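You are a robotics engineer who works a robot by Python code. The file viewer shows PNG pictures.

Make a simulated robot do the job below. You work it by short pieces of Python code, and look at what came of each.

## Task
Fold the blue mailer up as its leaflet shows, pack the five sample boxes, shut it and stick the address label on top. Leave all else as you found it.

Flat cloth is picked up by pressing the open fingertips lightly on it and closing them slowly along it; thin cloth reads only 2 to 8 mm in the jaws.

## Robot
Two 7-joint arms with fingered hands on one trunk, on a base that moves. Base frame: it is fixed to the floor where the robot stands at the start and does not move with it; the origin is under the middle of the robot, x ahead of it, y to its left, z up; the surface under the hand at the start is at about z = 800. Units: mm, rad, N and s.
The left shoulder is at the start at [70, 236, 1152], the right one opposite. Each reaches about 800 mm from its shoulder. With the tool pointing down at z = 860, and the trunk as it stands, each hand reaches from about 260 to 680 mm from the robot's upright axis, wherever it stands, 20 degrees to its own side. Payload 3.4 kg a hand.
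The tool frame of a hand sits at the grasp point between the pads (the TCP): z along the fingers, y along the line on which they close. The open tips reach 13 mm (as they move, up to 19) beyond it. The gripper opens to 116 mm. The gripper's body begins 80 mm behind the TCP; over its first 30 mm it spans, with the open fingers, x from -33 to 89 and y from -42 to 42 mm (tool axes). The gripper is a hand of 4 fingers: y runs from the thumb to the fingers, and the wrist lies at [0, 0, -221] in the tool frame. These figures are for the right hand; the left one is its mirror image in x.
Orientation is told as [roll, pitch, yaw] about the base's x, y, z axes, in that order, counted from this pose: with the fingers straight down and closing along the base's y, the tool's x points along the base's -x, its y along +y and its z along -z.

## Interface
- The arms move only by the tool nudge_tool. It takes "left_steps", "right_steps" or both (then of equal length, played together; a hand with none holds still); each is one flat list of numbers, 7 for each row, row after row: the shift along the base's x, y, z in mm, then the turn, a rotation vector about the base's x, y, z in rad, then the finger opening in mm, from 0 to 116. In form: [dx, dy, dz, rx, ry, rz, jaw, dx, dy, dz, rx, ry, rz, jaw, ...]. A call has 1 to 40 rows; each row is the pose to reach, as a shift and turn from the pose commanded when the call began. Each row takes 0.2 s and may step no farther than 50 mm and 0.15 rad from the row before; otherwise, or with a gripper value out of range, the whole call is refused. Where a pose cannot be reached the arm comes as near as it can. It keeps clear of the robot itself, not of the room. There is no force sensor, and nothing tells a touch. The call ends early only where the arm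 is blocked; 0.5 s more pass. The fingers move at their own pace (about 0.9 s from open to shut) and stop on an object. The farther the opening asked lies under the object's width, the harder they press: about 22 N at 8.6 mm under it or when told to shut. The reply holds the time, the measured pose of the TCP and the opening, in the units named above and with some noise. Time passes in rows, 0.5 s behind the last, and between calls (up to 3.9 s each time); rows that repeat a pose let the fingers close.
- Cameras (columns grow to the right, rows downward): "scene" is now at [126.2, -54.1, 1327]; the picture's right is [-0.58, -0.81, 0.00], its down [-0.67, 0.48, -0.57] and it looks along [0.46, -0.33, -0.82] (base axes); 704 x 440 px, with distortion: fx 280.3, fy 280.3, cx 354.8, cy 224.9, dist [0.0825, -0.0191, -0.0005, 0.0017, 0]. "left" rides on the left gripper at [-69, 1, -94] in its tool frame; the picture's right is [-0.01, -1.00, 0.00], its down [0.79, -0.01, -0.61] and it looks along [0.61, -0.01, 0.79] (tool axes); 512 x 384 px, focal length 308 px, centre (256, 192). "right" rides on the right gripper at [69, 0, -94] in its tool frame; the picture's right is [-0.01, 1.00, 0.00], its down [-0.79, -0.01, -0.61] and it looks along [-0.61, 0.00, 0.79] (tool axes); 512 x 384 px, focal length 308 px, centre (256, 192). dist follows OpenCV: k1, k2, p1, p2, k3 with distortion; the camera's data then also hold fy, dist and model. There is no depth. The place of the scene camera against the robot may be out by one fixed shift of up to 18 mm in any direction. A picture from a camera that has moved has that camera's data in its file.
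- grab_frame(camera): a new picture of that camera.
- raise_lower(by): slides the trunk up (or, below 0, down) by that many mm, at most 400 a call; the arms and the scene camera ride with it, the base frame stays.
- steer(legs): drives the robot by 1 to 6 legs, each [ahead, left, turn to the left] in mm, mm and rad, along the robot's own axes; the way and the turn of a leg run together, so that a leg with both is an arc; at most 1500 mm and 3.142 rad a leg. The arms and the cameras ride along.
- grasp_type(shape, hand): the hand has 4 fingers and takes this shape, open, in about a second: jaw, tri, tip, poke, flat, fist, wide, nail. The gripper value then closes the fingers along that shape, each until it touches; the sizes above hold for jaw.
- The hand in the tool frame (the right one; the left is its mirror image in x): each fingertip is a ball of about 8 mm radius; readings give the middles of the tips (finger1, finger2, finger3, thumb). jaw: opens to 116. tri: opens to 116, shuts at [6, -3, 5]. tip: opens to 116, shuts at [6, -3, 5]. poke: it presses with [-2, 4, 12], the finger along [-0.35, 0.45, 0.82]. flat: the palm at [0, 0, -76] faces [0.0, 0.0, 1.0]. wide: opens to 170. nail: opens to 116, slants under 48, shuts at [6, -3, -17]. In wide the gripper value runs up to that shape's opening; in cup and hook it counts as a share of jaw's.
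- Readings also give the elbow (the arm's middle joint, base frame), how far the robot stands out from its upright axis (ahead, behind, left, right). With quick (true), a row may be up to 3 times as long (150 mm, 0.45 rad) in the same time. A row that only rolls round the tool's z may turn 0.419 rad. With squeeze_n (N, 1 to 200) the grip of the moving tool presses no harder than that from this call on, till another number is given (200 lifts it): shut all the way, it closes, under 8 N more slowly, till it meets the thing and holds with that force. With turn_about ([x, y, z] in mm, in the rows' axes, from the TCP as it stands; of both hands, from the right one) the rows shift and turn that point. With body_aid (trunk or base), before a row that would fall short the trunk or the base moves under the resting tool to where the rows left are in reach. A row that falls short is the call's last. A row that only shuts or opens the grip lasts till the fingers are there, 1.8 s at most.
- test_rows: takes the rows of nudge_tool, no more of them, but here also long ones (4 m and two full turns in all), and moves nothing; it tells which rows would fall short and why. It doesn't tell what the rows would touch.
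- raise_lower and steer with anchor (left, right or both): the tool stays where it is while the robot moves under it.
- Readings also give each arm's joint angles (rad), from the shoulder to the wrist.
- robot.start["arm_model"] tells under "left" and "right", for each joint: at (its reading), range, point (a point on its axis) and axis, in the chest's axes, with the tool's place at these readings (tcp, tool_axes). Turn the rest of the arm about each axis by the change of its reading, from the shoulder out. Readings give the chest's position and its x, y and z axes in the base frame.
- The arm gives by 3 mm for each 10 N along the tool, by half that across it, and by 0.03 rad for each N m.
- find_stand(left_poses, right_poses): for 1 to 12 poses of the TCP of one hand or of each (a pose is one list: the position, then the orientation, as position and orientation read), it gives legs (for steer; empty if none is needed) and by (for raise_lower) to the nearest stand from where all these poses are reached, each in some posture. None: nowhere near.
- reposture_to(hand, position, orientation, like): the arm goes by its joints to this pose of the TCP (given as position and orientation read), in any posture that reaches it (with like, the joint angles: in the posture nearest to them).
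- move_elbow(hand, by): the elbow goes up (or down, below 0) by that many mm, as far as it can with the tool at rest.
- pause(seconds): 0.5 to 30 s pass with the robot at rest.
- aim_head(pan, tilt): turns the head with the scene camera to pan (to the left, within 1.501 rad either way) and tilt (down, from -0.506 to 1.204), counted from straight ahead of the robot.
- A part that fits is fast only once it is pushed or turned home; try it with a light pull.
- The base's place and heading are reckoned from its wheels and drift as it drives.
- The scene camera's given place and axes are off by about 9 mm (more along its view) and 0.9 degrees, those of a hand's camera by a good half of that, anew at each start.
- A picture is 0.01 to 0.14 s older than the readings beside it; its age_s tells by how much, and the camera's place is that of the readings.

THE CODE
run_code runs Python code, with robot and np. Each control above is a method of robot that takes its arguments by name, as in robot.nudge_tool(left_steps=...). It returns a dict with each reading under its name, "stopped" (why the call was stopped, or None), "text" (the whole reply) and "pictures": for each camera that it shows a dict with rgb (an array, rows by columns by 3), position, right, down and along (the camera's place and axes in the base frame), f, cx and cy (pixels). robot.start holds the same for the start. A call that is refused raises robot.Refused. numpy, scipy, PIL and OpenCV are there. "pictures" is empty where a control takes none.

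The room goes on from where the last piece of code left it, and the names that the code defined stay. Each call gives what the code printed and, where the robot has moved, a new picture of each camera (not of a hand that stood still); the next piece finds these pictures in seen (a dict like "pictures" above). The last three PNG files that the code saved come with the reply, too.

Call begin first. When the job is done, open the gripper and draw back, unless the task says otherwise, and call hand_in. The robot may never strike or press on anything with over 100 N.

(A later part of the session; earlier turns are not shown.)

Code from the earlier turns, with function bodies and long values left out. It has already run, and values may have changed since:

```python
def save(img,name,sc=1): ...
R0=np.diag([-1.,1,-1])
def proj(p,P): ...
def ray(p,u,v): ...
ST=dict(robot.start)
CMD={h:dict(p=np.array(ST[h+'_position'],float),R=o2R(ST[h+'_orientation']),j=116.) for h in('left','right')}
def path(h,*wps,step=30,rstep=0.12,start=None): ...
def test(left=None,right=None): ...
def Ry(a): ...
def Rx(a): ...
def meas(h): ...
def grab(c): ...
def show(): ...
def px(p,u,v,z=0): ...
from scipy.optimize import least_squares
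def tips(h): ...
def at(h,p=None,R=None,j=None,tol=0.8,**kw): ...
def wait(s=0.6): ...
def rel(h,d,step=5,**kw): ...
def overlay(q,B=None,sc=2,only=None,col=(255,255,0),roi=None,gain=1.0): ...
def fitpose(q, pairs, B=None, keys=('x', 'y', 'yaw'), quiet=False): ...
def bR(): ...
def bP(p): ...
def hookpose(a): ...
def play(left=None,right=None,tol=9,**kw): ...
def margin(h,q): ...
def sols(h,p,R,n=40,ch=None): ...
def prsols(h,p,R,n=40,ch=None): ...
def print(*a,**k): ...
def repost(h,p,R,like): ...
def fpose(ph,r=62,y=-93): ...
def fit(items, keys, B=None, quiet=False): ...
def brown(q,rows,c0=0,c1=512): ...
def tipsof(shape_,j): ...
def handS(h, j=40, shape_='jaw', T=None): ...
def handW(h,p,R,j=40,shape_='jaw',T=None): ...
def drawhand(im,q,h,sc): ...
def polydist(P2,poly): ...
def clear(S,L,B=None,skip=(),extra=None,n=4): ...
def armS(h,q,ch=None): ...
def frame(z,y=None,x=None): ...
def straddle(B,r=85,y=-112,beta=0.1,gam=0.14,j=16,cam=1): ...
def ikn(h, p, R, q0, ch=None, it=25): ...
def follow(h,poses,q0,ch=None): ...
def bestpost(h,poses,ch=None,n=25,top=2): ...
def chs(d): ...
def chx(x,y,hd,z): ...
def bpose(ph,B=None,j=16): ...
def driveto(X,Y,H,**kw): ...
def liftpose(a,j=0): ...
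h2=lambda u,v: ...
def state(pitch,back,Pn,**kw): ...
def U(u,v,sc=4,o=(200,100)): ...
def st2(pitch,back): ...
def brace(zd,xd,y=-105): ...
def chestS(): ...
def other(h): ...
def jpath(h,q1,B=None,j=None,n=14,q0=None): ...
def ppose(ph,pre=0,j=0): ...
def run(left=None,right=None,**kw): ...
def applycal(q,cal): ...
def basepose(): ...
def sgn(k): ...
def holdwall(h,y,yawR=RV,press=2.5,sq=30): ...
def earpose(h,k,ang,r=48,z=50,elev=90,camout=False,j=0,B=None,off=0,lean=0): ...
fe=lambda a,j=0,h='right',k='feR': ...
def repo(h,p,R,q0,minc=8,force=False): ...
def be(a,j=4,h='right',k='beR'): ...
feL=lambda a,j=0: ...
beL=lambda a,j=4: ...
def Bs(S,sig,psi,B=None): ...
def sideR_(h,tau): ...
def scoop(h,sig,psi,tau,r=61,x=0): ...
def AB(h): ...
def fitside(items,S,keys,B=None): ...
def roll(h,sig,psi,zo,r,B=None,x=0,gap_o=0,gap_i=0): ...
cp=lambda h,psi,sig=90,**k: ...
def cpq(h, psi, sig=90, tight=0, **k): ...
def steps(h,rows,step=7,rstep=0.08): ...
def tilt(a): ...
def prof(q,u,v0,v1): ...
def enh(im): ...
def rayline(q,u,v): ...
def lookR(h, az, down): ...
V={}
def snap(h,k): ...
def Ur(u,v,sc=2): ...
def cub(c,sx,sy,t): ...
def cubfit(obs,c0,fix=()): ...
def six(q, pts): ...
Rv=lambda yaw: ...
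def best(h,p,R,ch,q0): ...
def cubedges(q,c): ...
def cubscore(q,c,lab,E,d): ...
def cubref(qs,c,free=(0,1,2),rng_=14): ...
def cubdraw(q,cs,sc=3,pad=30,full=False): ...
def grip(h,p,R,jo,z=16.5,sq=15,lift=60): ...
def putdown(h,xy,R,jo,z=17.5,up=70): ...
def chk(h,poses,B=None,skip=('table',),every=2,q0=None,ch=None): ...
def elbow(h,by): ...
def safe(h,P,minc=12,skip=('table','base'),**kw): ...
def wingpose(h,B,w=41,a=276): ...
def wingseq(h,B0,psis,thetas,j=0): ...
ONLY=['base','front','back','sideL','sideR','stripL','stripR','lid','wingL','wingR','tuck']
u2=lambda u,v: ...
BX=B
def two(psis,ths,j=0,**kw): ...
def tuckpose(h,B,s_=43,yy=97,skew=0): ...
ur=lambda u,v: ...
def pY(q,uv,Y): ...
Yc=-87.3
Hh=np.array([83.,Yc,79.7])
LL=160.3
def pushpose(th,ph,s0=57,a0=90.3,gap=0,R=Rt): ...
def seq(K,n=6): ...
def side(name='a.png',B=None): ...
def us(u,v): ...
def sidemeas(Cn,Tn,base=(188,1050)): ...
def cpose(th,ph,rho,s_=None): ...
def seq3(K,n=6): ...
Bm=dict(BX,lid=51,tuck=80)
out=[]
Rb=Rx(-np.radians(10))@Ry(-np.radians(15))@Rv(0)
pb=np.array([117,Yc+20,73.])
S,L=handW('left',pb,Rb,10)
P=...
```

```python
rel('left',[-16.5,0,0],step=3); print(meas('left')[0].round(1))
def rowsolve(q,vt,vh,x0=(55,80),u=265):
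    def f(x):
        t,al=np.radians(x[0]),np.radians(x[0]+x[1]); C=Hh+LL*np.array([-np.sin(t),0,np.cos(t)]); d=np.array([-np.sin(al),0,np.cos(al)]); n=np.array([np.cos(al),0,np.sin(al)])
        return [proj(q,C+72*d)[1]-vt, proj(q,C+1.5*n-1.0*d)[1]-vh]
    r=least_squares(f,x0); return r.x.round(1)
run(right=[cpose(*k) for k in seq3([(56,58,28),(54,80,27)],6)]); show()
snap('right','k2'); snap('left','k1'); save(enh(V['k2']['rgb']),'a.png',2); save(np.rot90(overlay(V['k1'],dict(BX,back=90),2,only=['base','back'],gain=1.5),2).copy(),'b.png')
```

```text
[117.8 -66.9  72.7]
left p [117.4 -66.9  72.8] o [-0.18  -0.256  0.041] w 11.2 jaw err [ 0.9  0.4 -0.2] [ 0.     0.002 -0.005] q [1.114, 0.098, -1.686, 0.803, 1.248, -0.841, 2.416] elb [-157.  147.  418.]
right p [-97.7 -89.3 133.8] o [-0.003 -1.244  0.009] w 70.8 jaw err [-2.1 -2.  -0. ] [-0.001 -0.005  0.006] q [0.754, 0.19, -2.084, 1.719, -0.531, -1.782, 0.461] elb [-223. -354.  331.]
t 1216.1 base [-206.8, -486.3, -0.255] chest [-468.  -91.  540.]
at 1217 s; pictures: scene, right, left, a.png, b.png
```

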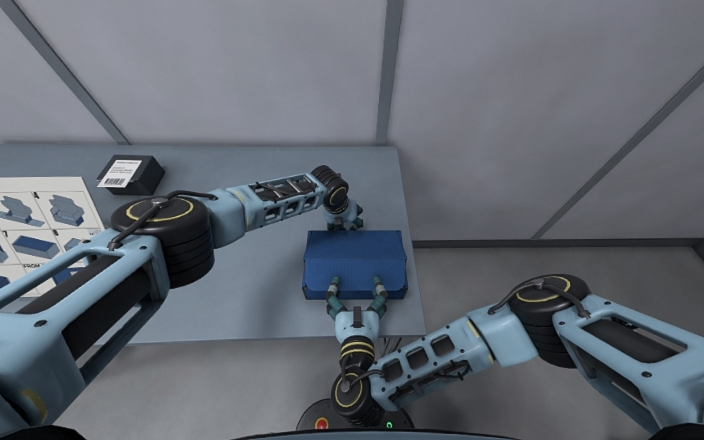

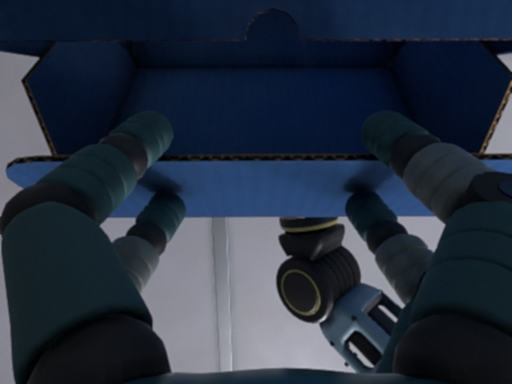

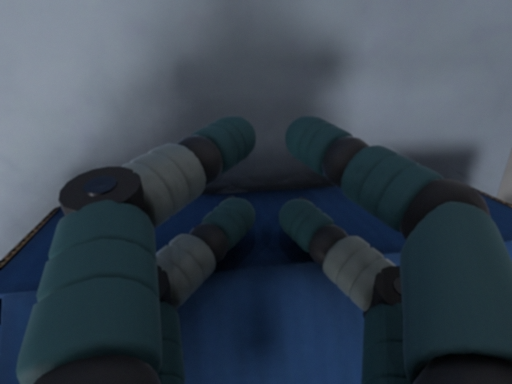

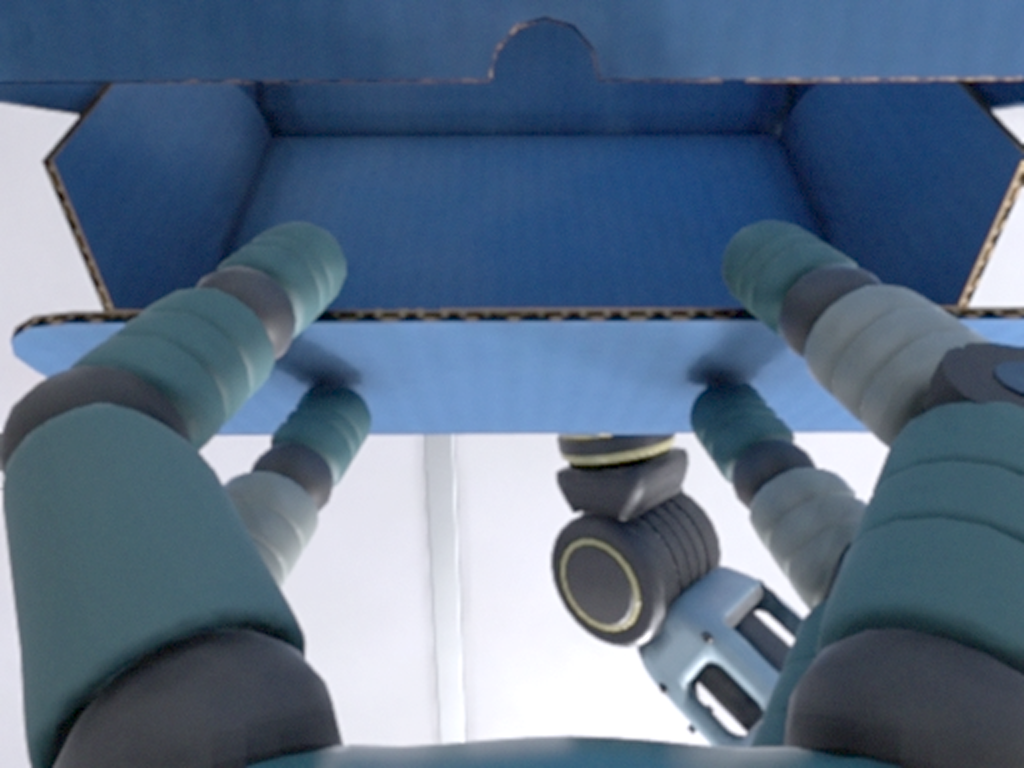

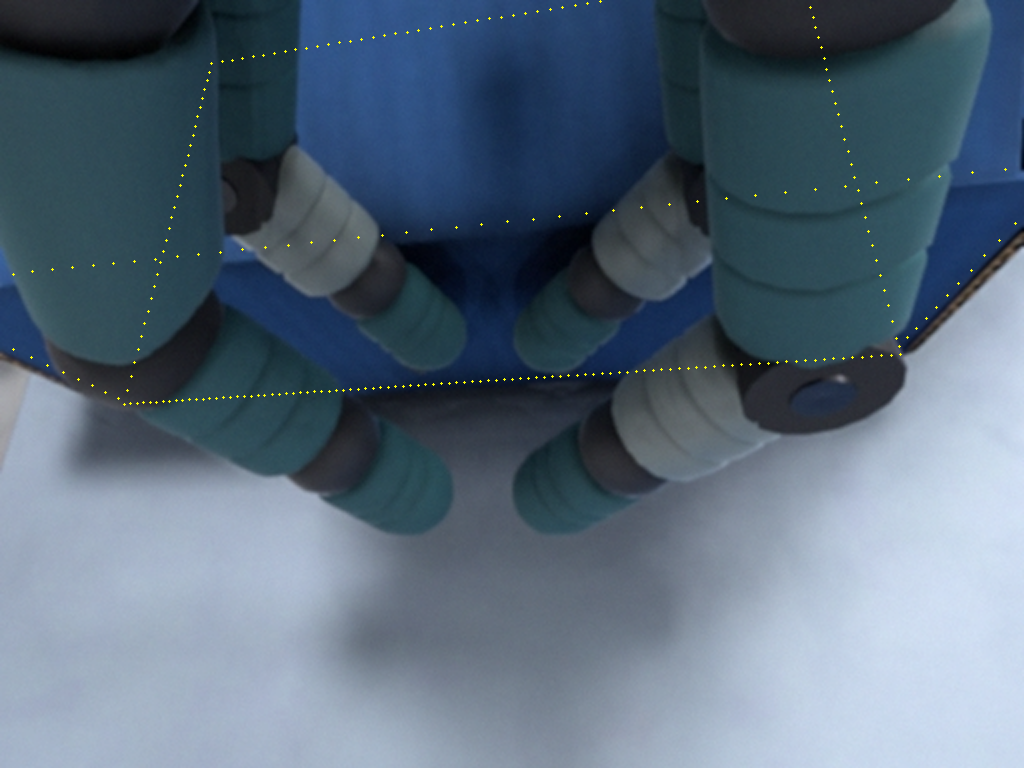

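```python
print(rowsolve(V['k2'],157,216.3))
rel('left',[-2,0,0],step=2)
run(right=[cpose(*k) for k in seq3([(54,80,27),(51,104,22)],9)]); show()
snap('right','k2'); snap('left','k1'); save(enh(V['k2']['rgb']),'a.png',2); save(np.rot90(overlay(V['k1'],dict(BX,back=90),2,only=['base','back'],gain=1.5),2).copy(),'b.png')
```

```text
[58.  69.3]
left p [116.8 -66.4  73. ] o [-0.18  -0.256  0.039] w 9.8 jaw err [2.3 0.9 0. ] [ 0.     0.002 -0.007] q [1.112, 0.099, -1.686, 0.808, 1.244, -0.841, 2.417] elb [-159.  145.  416.]
right p [-77.3 -89.5 123.3] o [ 0.002 -1.527 -0.001] w 68.5 jaw err [-2.6 -2.2 -2.3] [ 0.    -0.009  0.001] q [0.614, 0.124, -2.065, 1.384, -0.843, -1.765, 0.552] elb [-253. -336.  309.]
t 1220.1 base [-206.8, -486.3, -0.255] chest [-469.  -91.  541.]
at 1221 s; pictures: scene, right, a.png, b.png
```

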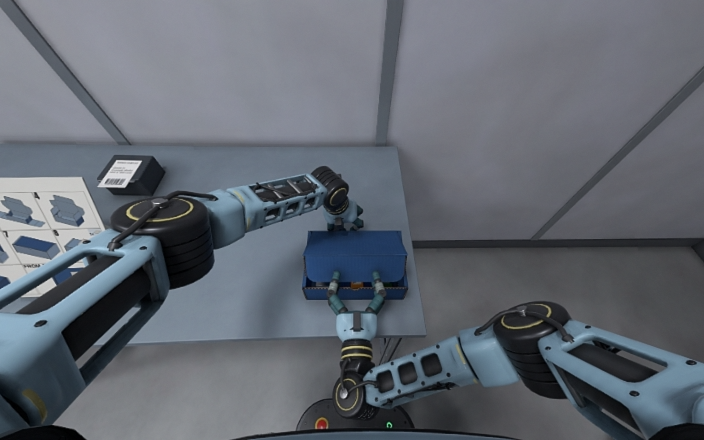

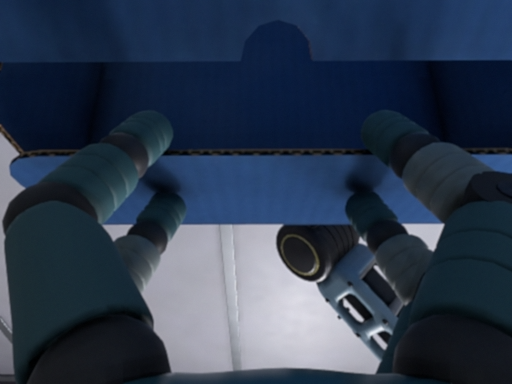

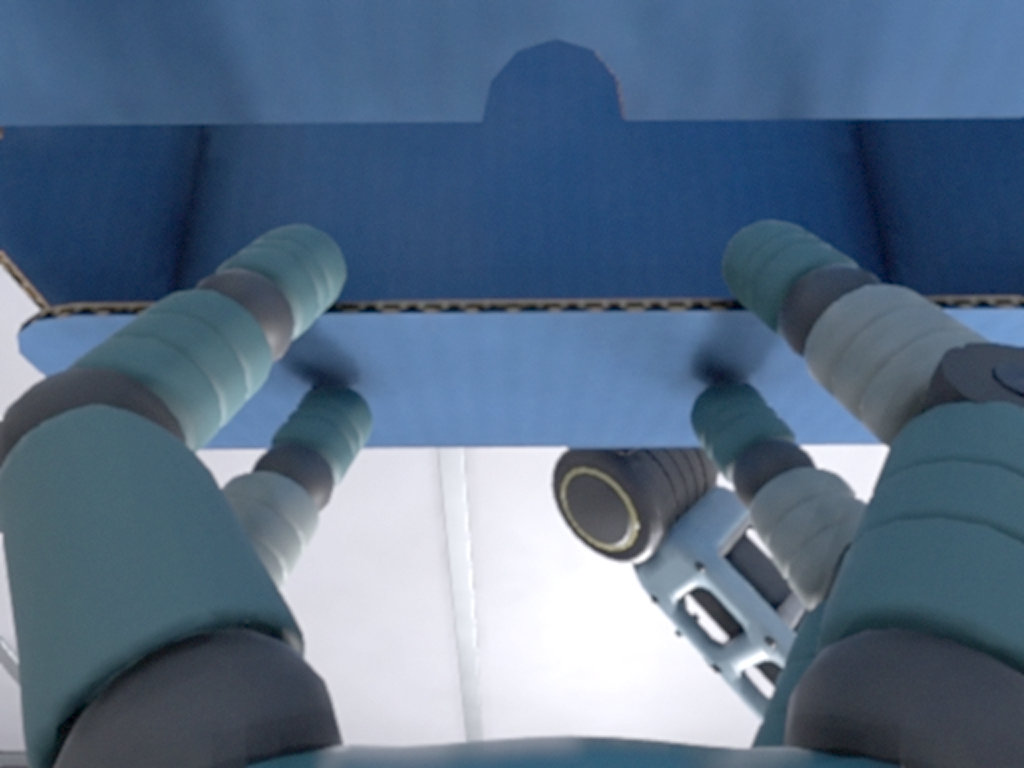

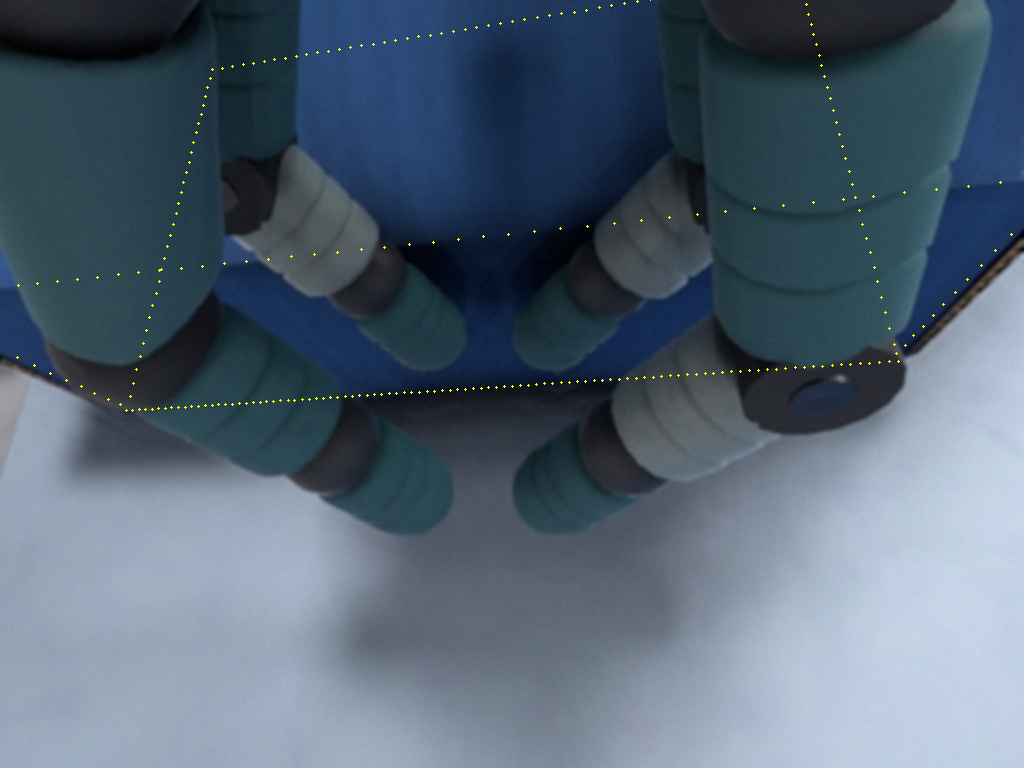

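```python
def state2(q,vt,vh,x0=(55,90),H=None):
    H=Hh if H is None else H; tp=np.array(tips('right')); F=tp[1:3].mean(0)
    def geo(x):
        t,al=np.radians(x[0]),np.radians(x[0]+x[1]); C=H+LL*np.array([-np.sin(t),0,np.cos(t)]); d=np.array([-np.sin(al),0,np.cos(al)]); n=np.array([np.cos(al),0,np.sin(al)]); return C,d,n
    def f(x):
        C,d,n=geo(x); return [proj(q,C+72*d)[1]-vt, proj(q,C+1.5*n-1.0*d)[1]-vh, 1.5*((F-C)@n-9.0)]
    r=least_squares(f,x0); C,d,n=geo(r.x); T=C+72*d
    print('lid,tuck',r.x.round(1),'res',r.fun.round(1),'s',((F-C)@d).round(1),'tip',T.round(1),'radius',np.linalg.norm(T-H).round(1)); return r.x
state2(V['k2'],152,223.3); print(rowsolve(V['k2'],152,223.3))
q=V['k2']; print('tuck side edge',pY(q,(9.5,170),Yc-110).round(1),'notch',pY(q,(241.5,60),Yc-13).round(1),px(q,276,60,79).round(1))
```

```text
lid,tuck [54.6 97.3] res [-1.2  5.6 -3.7] s 38.2 tip [-81.6 -87.3 109. ] radius 167.2
[58.5 87.9]
tuck side edge [ -64.2 -197.3  125.9] notch [  31.7 -100.3  101.4] [-82.4 -85.4  79. ]
at 1221 s; pictures: none, as the robot has not moved
```

```python
s=grab('scene'); save(overlay(s,dict(BX,back=90,lid=54.6,tuck=97.3),8,only=['base','front'],roi=(290,215,420,315),gain=1.8),'s.png')
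```

```text
at 1221 s; pictures: s.png
```

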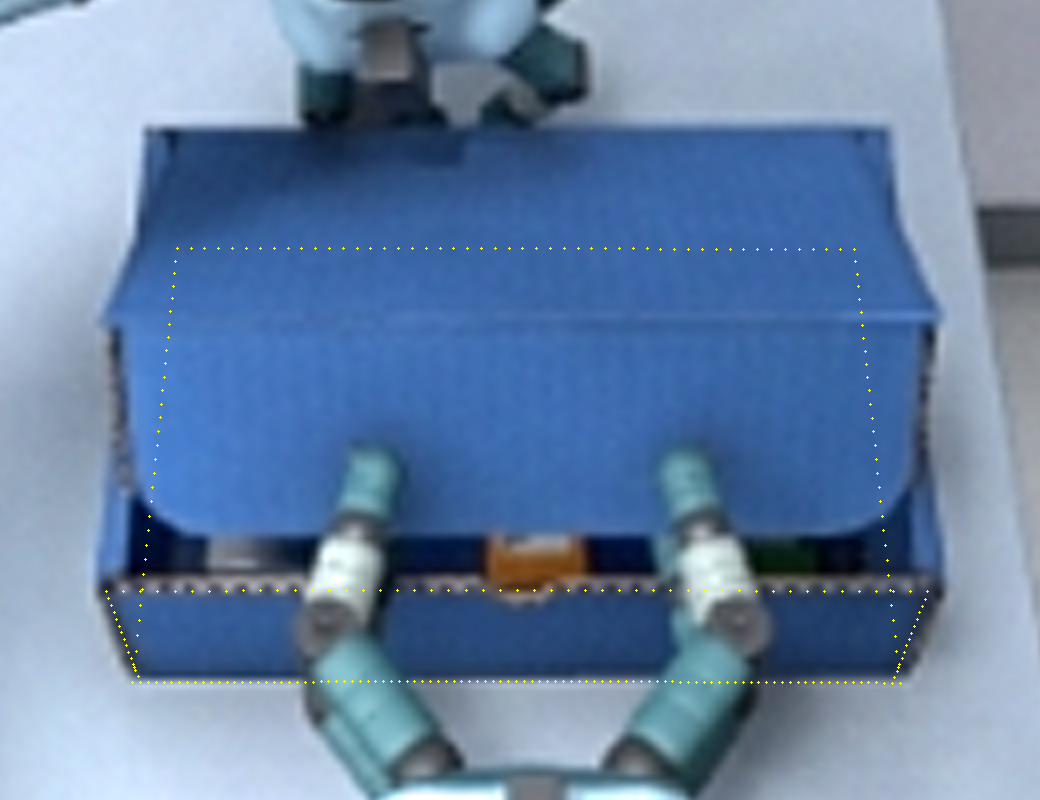

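```python
def tri2(q1,uv1,q2,uv2):
    A=[];b=[]
    for q,uv in((q1,uv1),(q2,uv2)):
        d=ray(q,*uv); n=np.array([-d[2],d[0]]); n/=np.linalg.norm(n); A.append(n); b.append(n@q['position'][[0,2]])
    return np.linalg.solve(A,b)
u8=lambda u,v: U(u,v,8,(290,215))
T=tri2(s,u8(520,534),q,(265,154)); C=tri2(s,u8(520,317),q,(265,223.3)); Fw=tri2(s,u8(440,588),q,(200,61))
print('tip outer',T.round(1),'C outer',C.round(1),'front top outer',Fw.round(1),'H',px(s,*u8(520,128),81).round(1),'len',np.linalg.norm(T-C).round(1),np.linalg.norm(C-Hh[[0,2]]).round(1))
print(np.round(tips('right'),1))
```

```text
tip outer [-77.4 112.5] C outer [-41.4 176.1] front top outer [-80.2  79.5] H [ 84.3 -88.9  81. ] len 73.1 157.3
[[ -73.   -46.4  104.1]
 [ -71.3  -46.1  141.6]
 [ -71.6 -132.4  142.2]
 [ -73.4 -131.6  103.9]]
at 1221 s; pictures: none, as the robot has not moved
```

```python
Hh=np.array([84.3,-87.,79.7]); LL=159.5
K=[(51,104,22),(54,66,20)]
run(right=[cpose(*k) for k in seq3(K,8)])
R=CMD['right']['R']; run(right=path('right',(CMD['right']['p']-35*R[:,2]+[0,0,5],None,None),step=8)); wait(0.5)
s=grab('scene'); snap('right','k2'); save(overlay(s,dict(BX,back=90),8,only=['base','front'],roi=(290,215,420,315),gain=1.8),'s.png'); save(enh(V['k2']['rgb']),'a.png',2); show()
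```

```text
left p [115.6 -66.3  72.9] o [-0.178 -0.254  0.042] w 10.7 jaw err [ 1.1  1.  -0.1] [ 0.002  0.004 -0.004] q [1.112, 0.103, -1.689, 0.819, 1.239, -0.843, 2.431] elb [-158.  145.  419.]
right p [-131.9  -89.6  173. ] o [-0.011 -0.874  0.01 ] w 69.8 jaw err [-1.1 -2.6 -2.4] [-0.007 -0.001  0.002] q [0.665, 0.318, -1.778, 2.079, -0.279, -1.806, 0.134] elb [-242. -388.  325.]
t 1227.4 base [-206.8, -486.3, -0.255] chest [-467.  -90.  542.]
at 1227 s; pictures: scene, right, s.png, a.png
```

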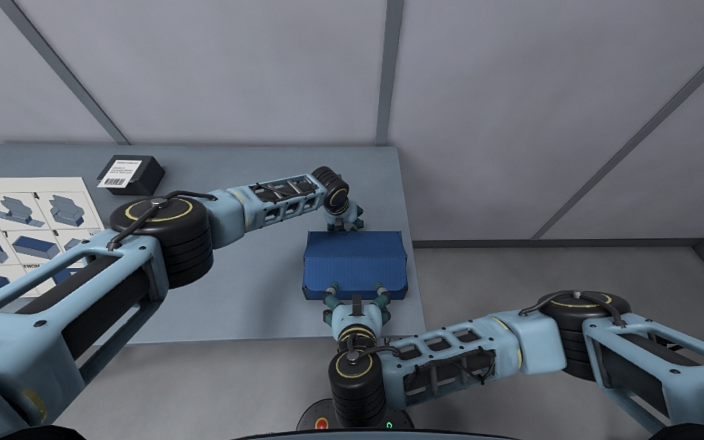

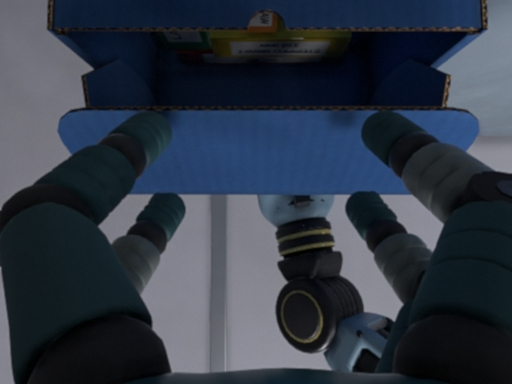

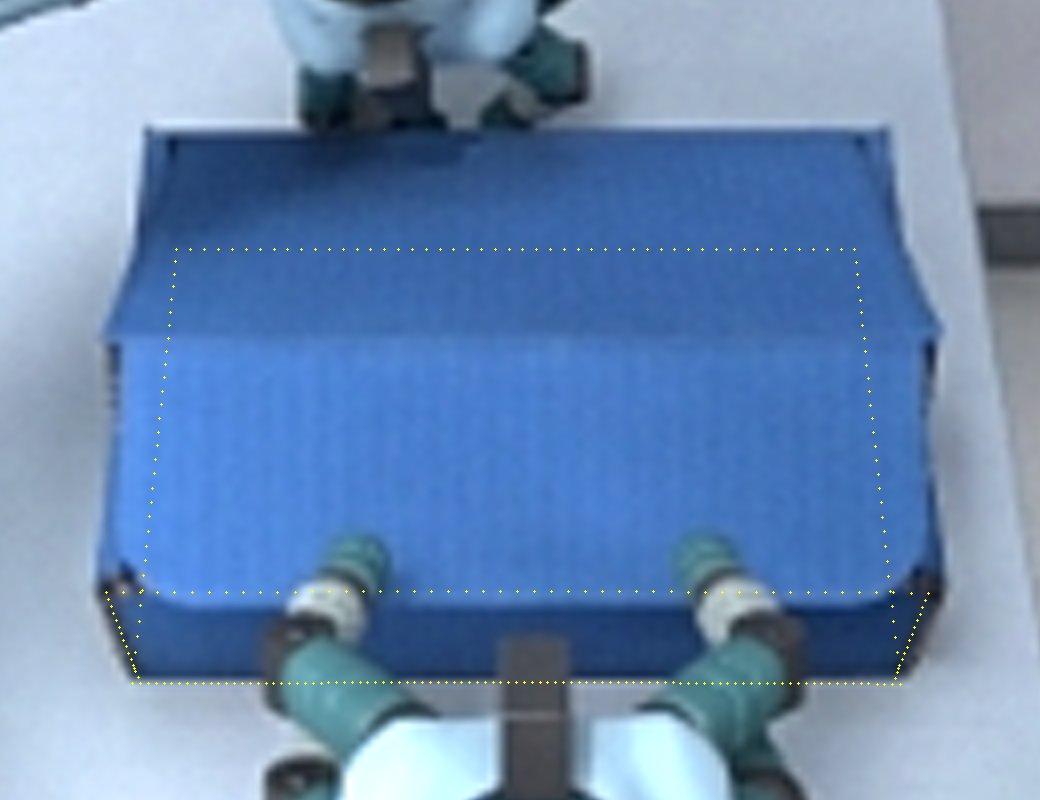

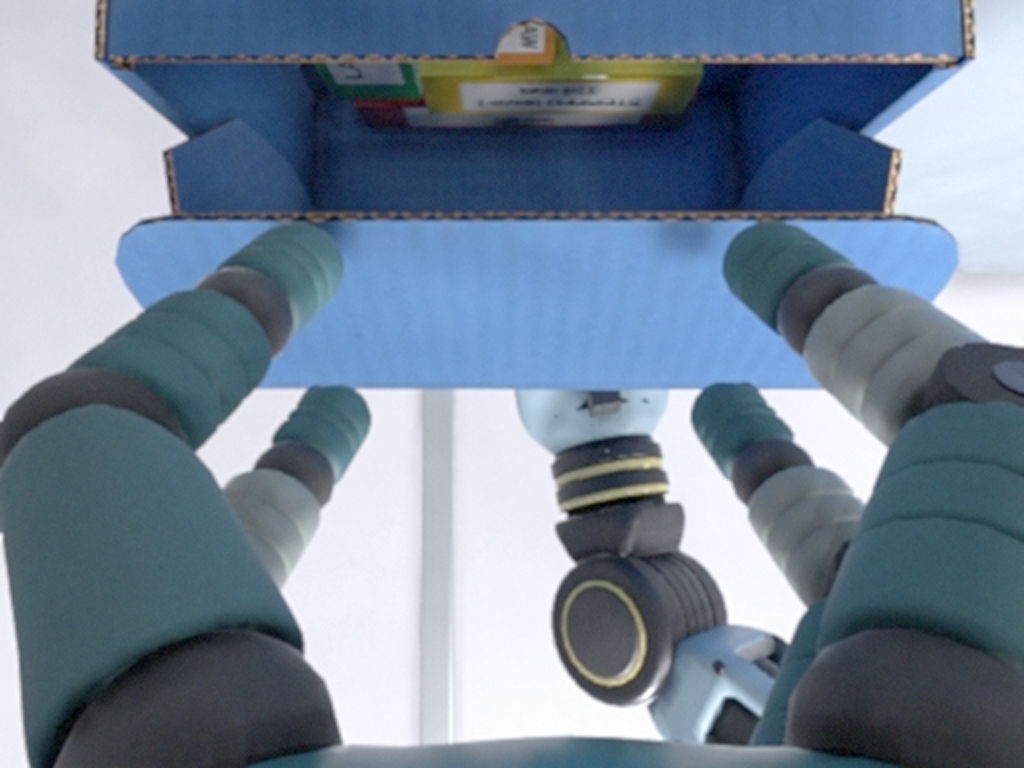

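```python
q=V['k2']; T=tri2(s,u8(520,606),q,(265,110)); C=tri2(s,u8(520,337),q,(265,193.3)); Fw=tri2(s,u8(440,588),q,(200,28))
th=np.degrees(np.arctan2(Hh[0]-C[0],C[1]-Hh[2]))+0.5; al=np.degrees(np.arctan2(C[0]-T[0],T[1]-C[1]))%360
print(T.round(1),C.round(1),np.linalg.norm(T-C),np.linalg.norm(C-Hh[[0,2]]),th,al-th)
from scipy.optimize import brentq
def vpose(th,ph,s_,j=58,gap=1.5,back=0):
    t,al=np.radians(th),np.radians(th+ph); e=np.array([np.sin(t),0,-np.cos(t)]); m=np.array([np.cos(t),0,np.sin(t)]); C=Hh-LL*e
    d=np.array([-np.sin(al),0,np.cos(al)]); n=np.array([np.cos(al),0,np.sin(al)]); Tb=C+s_*d+9.3*n
    sb=brentq(lambda x:np.linalg.norm(C+x*e+(9.3+gap)*m-Tb)-(j+16),5,120); Bb=C+sb*e+(9.3+gap)*m
    y=(Tb-Bb)/(j+16); x=np.array([0,-1.,0]); z=np.cross(x,y); R=np.c_[x,y,z]
    return (Tb+Bb)/2-(5+back)*z,R,j,sb
def vseq(K,s0,n=6):
    out=[]; rel0=None
    for k in [K[0]]+seq3(K,n):
        s_=s0
        for it in range(3):
            p,R,j,sb=vpose(k[0],k[1],s_); tau=np.arctan2(R[0,2],-R[2,2]); rl_=np.radians(k[0]+k[1])-tau
            if rel0 is None: rel0=rl_
            s_=s0-8*(rl_-rel0)
        out.append((p,R,j,k,s_,sb,np.degrees(tau)))
    return out
TH0,PH0=th,al-th
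KV=[(TH0,PH0),(55,85),(57,107),(62,108),(70,107)]
VS=vseq(KV,48)
for o in VS[::6]:
    S,L=handW('right',*o[:3]); print(o[0].round(),np.round(o[3]),np.round(o[4:],1),clear(S,L,dict(BX,back=90,x=2.3,lid=o[3][0],tuck=o[3][1]),skip=('lid','tuck'),extra=other('right'),n=2))
p,R,j,_=vpose(TH0,PH0,48,back=35)
P=path('right',([-135,Yc,215],Ry(-0.5)@R0,58),([-90,Yc,235],Ry(-0.2)@Rv(0.8),None),(p,R,58),step=20,rstep=0.1)
BX.update(back=90,x=2.3,lid=TH0,tuck=PH0); print(chk('right',P,every=1)); print(follow('right',P+[o[:3] for o in VS],ST['right_joint angles'])[0]); print(test(right=(P+[o[:3] for o in VS])[1::2])[:200])
```

```text
[-109.   138.7] [-46.4 174.7] 72.19035725323356 161.56481383512084 54.49584734580567 65.3732012548761
[-56. -87. 166.] [54. 65.] [48.  25.6  7.6] [(35.4, 'other:box', 'dist2'), (69.5, 'front', 'tip0')]
[-48. -87. 156.] [55. 85.] [46.1 35.1 14.1] [(32.0, 'other:box', 'dist2'), (54.0, 'front', 'tip0')]
[-36. -87. 142.] [ 57. 107.] [42.8 53.6 14.5] [(18.7, 'other:box', 'prox2'), (40.9, 'front', 'tip1')]
[-40. -87. 131.] [ 62. 108.] [42.6 54.6 19.2] [(26.0, 'other:box', 'prox2'), (26.8, 'front', 'tip1')]
[-47. -87. 113.] [ 70. 107.] [42.8 53.6 27.5] [(4.2, 'front', 'tip1'), (41.8, 'other:box', 'prox2')]
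(0.11, [((24.6, 'other:wrist', 'prox2'), 20), ((24.6, 'other:wrist', 'prox2'), 20)])
0.11030156554860837
every row is in reach
right fingertips at the last pose, as now bent (base frame): [[166.0, -604.0, 888.0], [176.0, -567.0, 887.0], [249.0, -587.0, 927.0], [239.0, -623.0, 928.0]]
at 1227 s; pictures: scene
```

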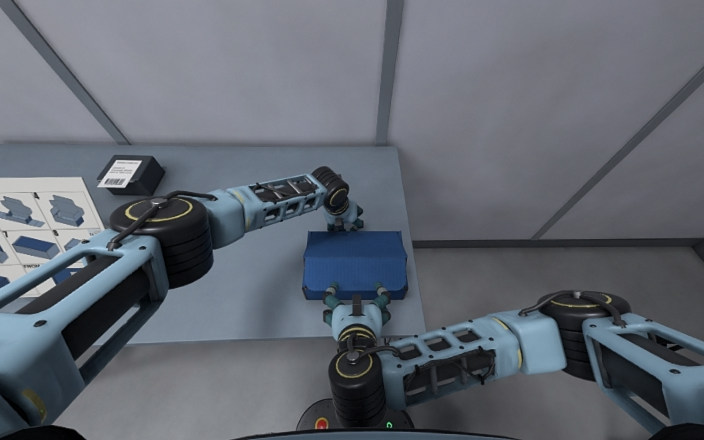

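```python
DY=np.array([0,-10.,0])
P=path('right',([-135,Yc-10,215],Ry(-0.5)@R0,58),([-90,Yc-10,235],Ry(-0.2)@Rv(0.8),None),(p+DY,R,58),step=20,rstep=0.1); safe('right',P)
p,R,j,_=vpose(TH0,PH0,48,back=10); at('right',p+DY,R,step=10); print(CMD['right']['p']-p-DY, np.round(tips('right'),1).tolist())
snap('right','k2'); save(np.rot90(overlay(V['k2'],BX,2,only=['base','front','lid','tuck'],gain=1.5),2).copy(),'a.png'); show()
```

```text
clear 0.12 ((26.3, 'lid', 'tip2'), 20)
[0. 0. 0.] [[-93.4, -115.4, 167.2], [-93.1, -77.7, 167.8], [-20.0, -77.2, 177.5], [-19.9, -114.7, 178.4]]
left p [115.6 -66.1  72.8] o [-0.177 -0.254  0.04 ] w 10.3 jaw err [ 1.1  1.2 -0.2] [ 0.003  0.004 -0.006] q [1.114, 0.106, -1.691, 0.827, 1.237, -0.846, 2.436] elb [-154.  147.  416.]
right p [-57.2 -96.6 177.5] o [-0.134 -0.001  1.576] w 57.6 jaw err [-0.1  0.4  1.3] [ 0.001 -0.001  0.005] q [1.038, 0.34, -1.468, 1.763, 0.93, -1.559, -1.752] elb [-166. -391.  409.]
t 1234.4 base [-206.8, -486.3, -0.255] chest [-466.  -92.  540.]
at 1234 s; pictures: scene, right, a.png
```

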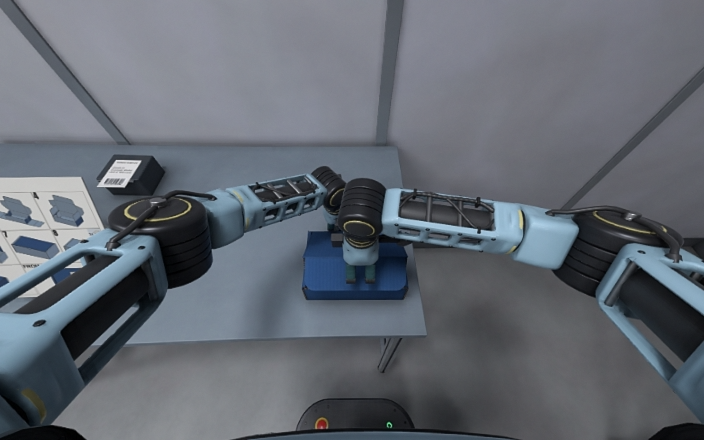

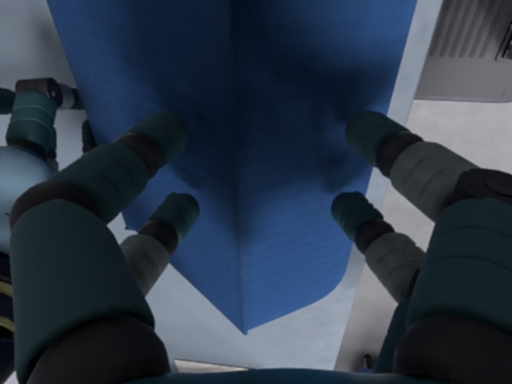

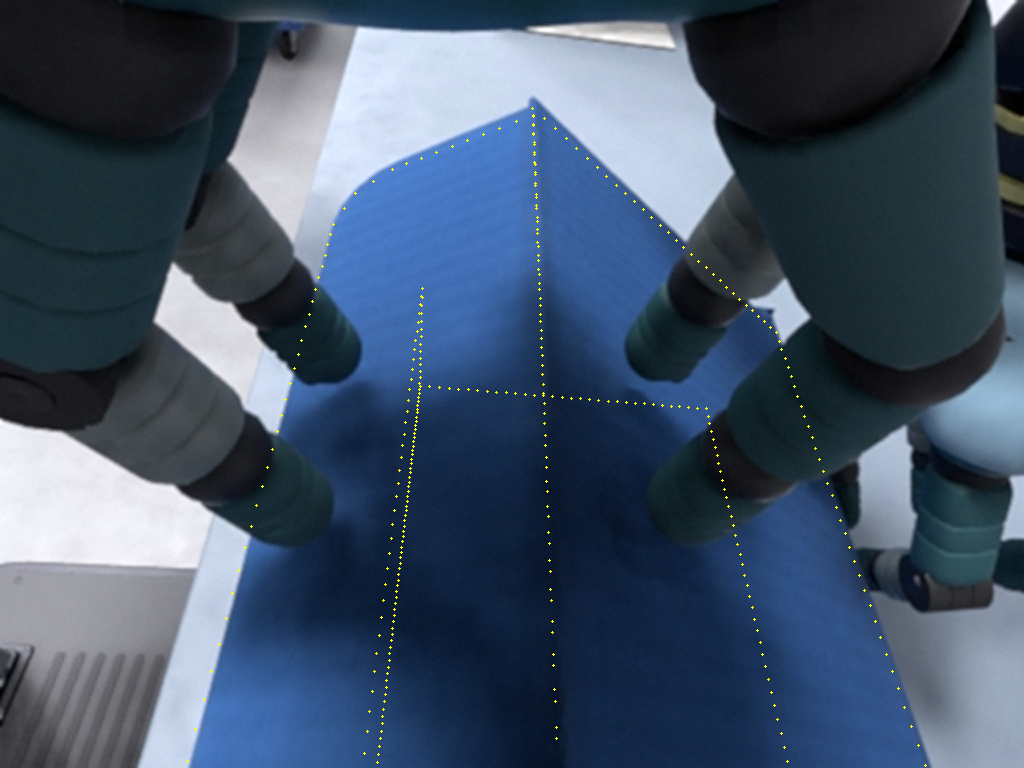

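```python
run(right=path('right',(VS[0][0]+DY,VS[0][1],58),step=4)+[(o[0]+DY,o[1],58) for o in VS[1:13]],squeeze_n=60); show(); print(np.round(tips('right'),1).tolist())
snap('right','k2'); save(np.rot90(overlay(V['k2'],dict(BX,lid=57,tuck=107),2,only=['front','lid','tuck'],gain=1.8),2).copy(),'a.png')
s=grab('scene'); save(overlay(s,dict(BX,lid=57,tuck=107),8,only=['base','tuck'],roi=(290,215,420,315),gain=1.8),'s.png')
```

```text
left p [115.4 -66.4  73. ] o [-0.178 -0.254  0.04 ] w 10.7 jaw err [0.9 0.9 0. ] [ 0.002  0.004 -0.006] q [1.114, 0.105, -1.689, 0.822, 1.239, -0.845, 2.433] elb [-155.  147.  414.]
right p [-35.  -97.2 144.6] o [-0.253  0.001  1.575] w 58.0 jaw err [ 0.7 -0.2  2.6] [-0.001  0.     0.004] q [1.007, 0.33, -1.539, 1.7, 0.768, -1.447, -1.733] elb [-171. -389.  398.]
t 1238.1 base [-206.8, -486.3, -0.255] chest [-468.  -92.  541.]
[[-70.4, -116.6, 130.7], [-70.5, -78.5, 130.8], [2.2, -78.2, 149.3], [2.1, -115.7, 150.3]]
at 1239 s; pictures: scene, right, a.png, s.png
```

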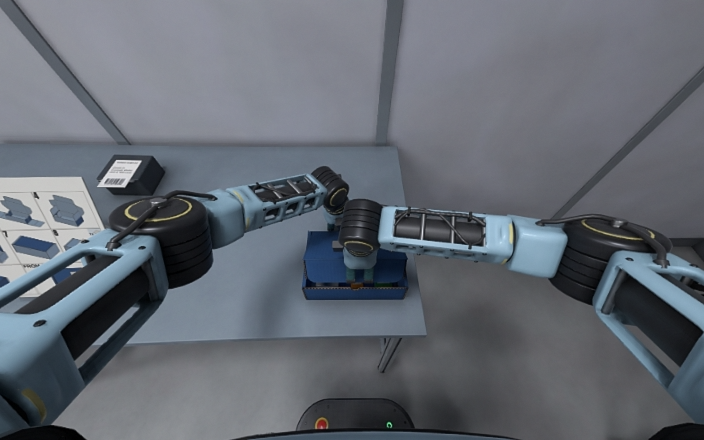

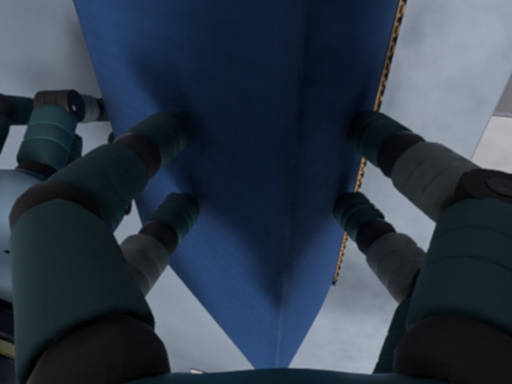

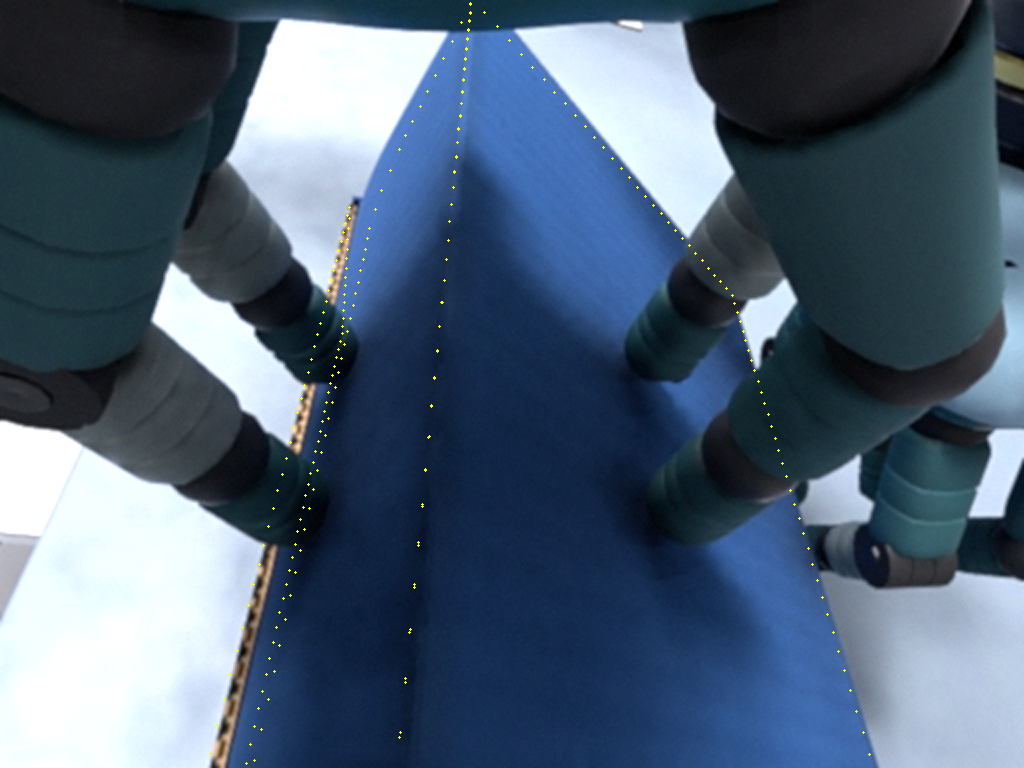

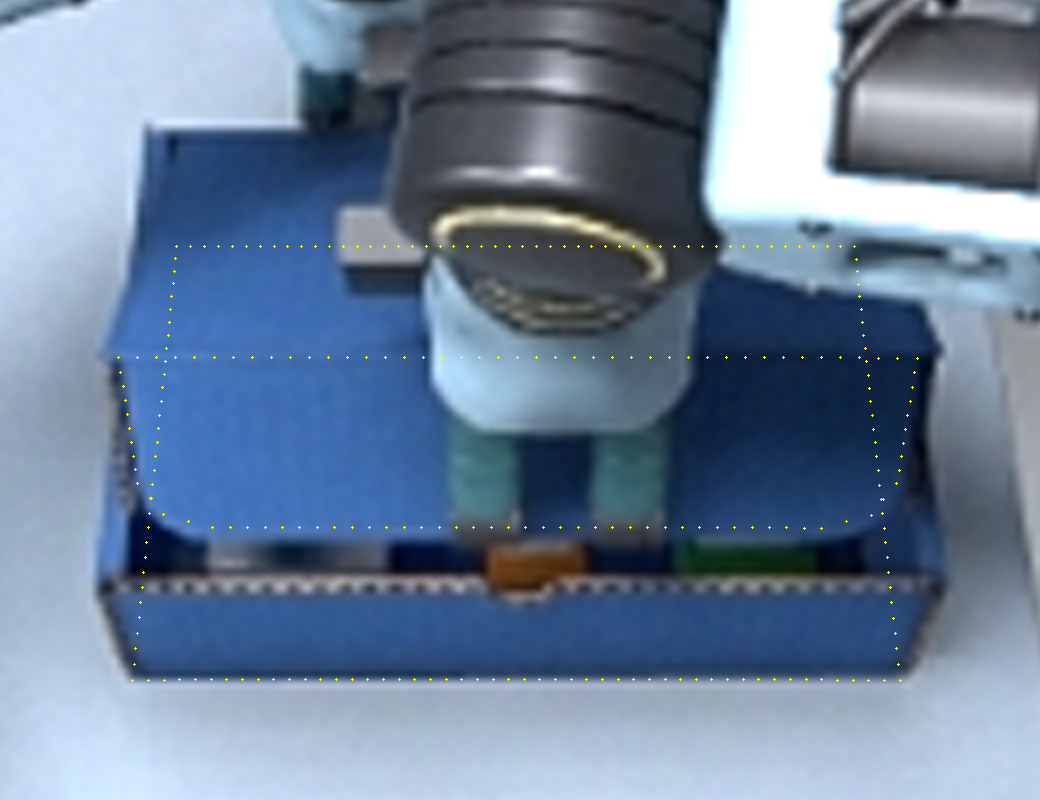

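```python
def linepY(q,uv1,uv2):  # plane through a line along Y seen in q -> 2D line in XZ
    d=ray(q,*uv1)+ray(q,*uv2); n=np.array([-d[2],d[0]]); n/=np.linalg.norm(n); return n,n@q['position'][[0,2]]
def tri3(l1,l2): return np.linalg.solve([l1[0],l2[0]],[l1[1],l2[1]])
q=V['k2']
print('tip outer',tri3(linepY(q,Ur(360,215),Ur(231,760)),linepY(s,u8(400,538),u8(640,538))).round(1),'wall top mid',tri3(linepY(q,Ur(353,205),Ur(220,760)),linepY(s,u8(300,585),u8(750,585))).round(1))
run(right=[(o[0]+DY,o[1],58) for o in VS[13:19]]); print(np.round(tips('right'),1).tolist())
snap('right','k2'); save(np.rot90(overlay(V['k2'],dict(BX,lid=62,tuck=108),2,only=['tuck'],gain=1.8),2).copy(),'a.png')
s=grab('scene'); save(overlay(s,dict(BX,lid=62,tuck=108),8,only=['base'],roi=(290,215,420,315),gain=1.8),'s.png')
```

```text
tip outer [-72.8  99. ] wall top mid [-78.1  76.6]
[[-72.0, -114.8, 116.8], [-71.8, -76.7, 116.3], [-2.6, -75.8, 140.3], [-2.6, -113.3, 141.2]]
at 1241 s; pictures: scene, right, a.png, s.png
```

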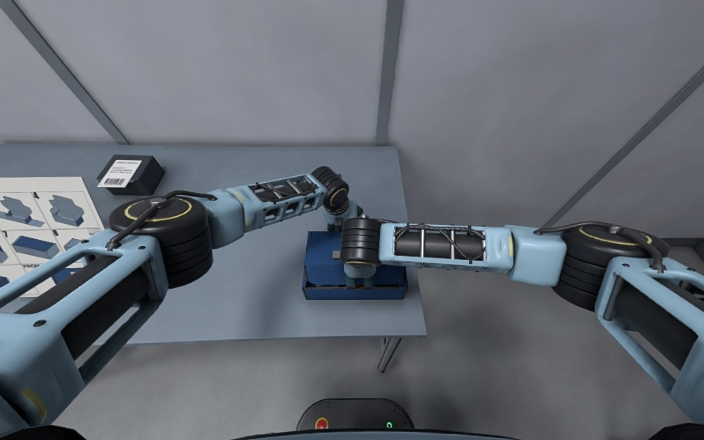

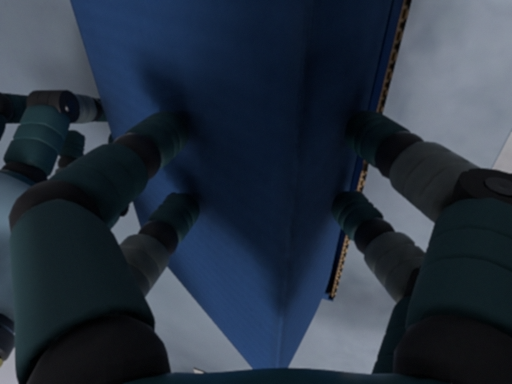

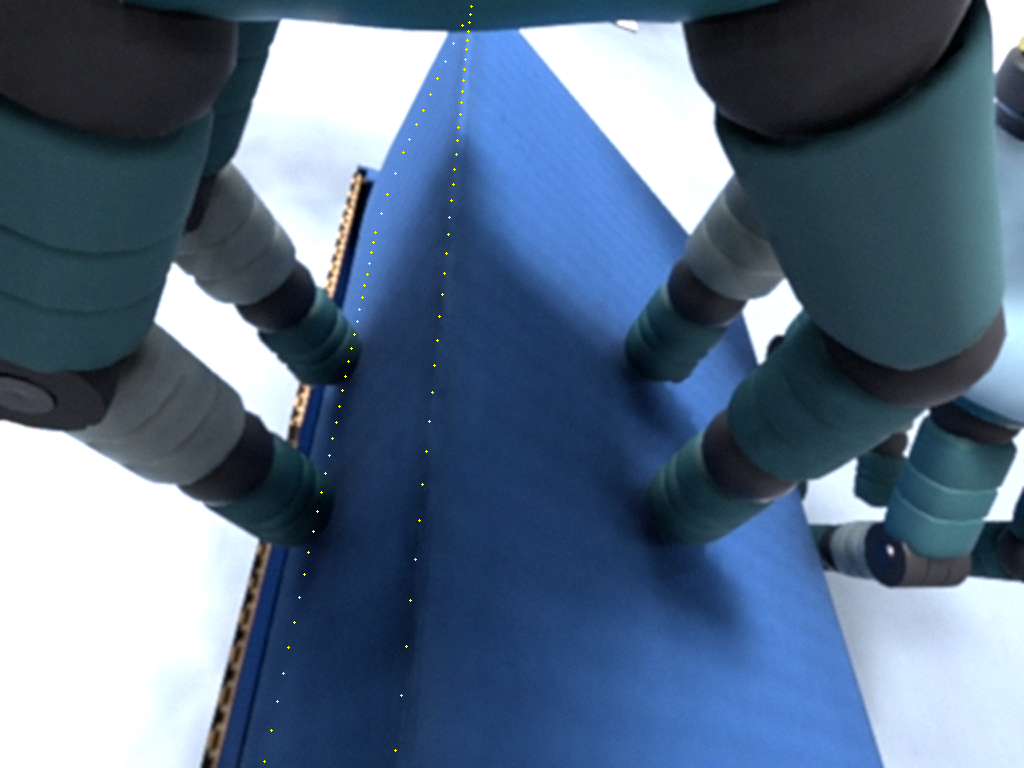

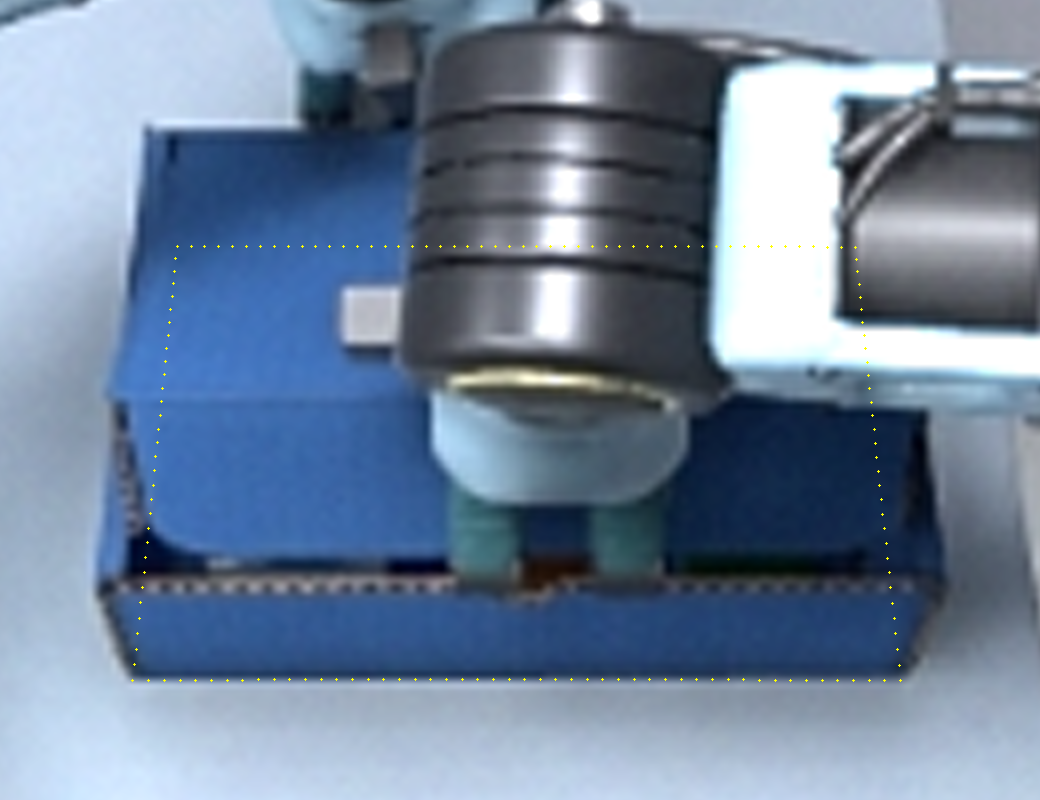

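```python
run(right=[(o[0]+DY,o[1],58) for o in VS[19:]]); print(np.round(tips('right'),1).tolist())
snap('right','k2'); save(np.rot90(overlay(V['k2'],dict(BX,lid=70,tuck=106),2,only=['tuck'],gain=1.8),2).copy(),'a.png')
s=grab('scene'); save(overlay(s,dict(BX,lid=70,tuck=106),8,only=['base'],roi=(290,215,420,315),gain=1.8),'s.png'); show()
```

```text
[[-77.6, -114.8, 93.7], [-77.4, -78.1, 94.2], [-11.2, -76.5, 128.4], [-11.5, -114.0, 129.3]]
left p [115.4 -66.2  72.9] o [-0.178 -0.254  0.04 ] w 10.6 jaw err [ 0.9  1.1 -0.1] [ 0.002  0.004 -0.006] q [1.114, 0.105, -1.689, 0.822, 1.239, -0.845, 2.433] elb [-156.  147.  416.]
right p [-46.6 -95.6 115.3] o [-0.478  0.004  1.576] w 57.6 jaw err [0.  1.4 1.9] [-0.004  0.002  0.005] q [0.937, 0.339, -1.681, 1.773, 0.424, -1.403, -1.539] elb [-185. -388.  379.]
t 1243.2 base [-206.8, -486.3, -0.255] chest [-468.  -92.  541.]
at 1243 s; pictures: scene, right, a.png, s.png
```

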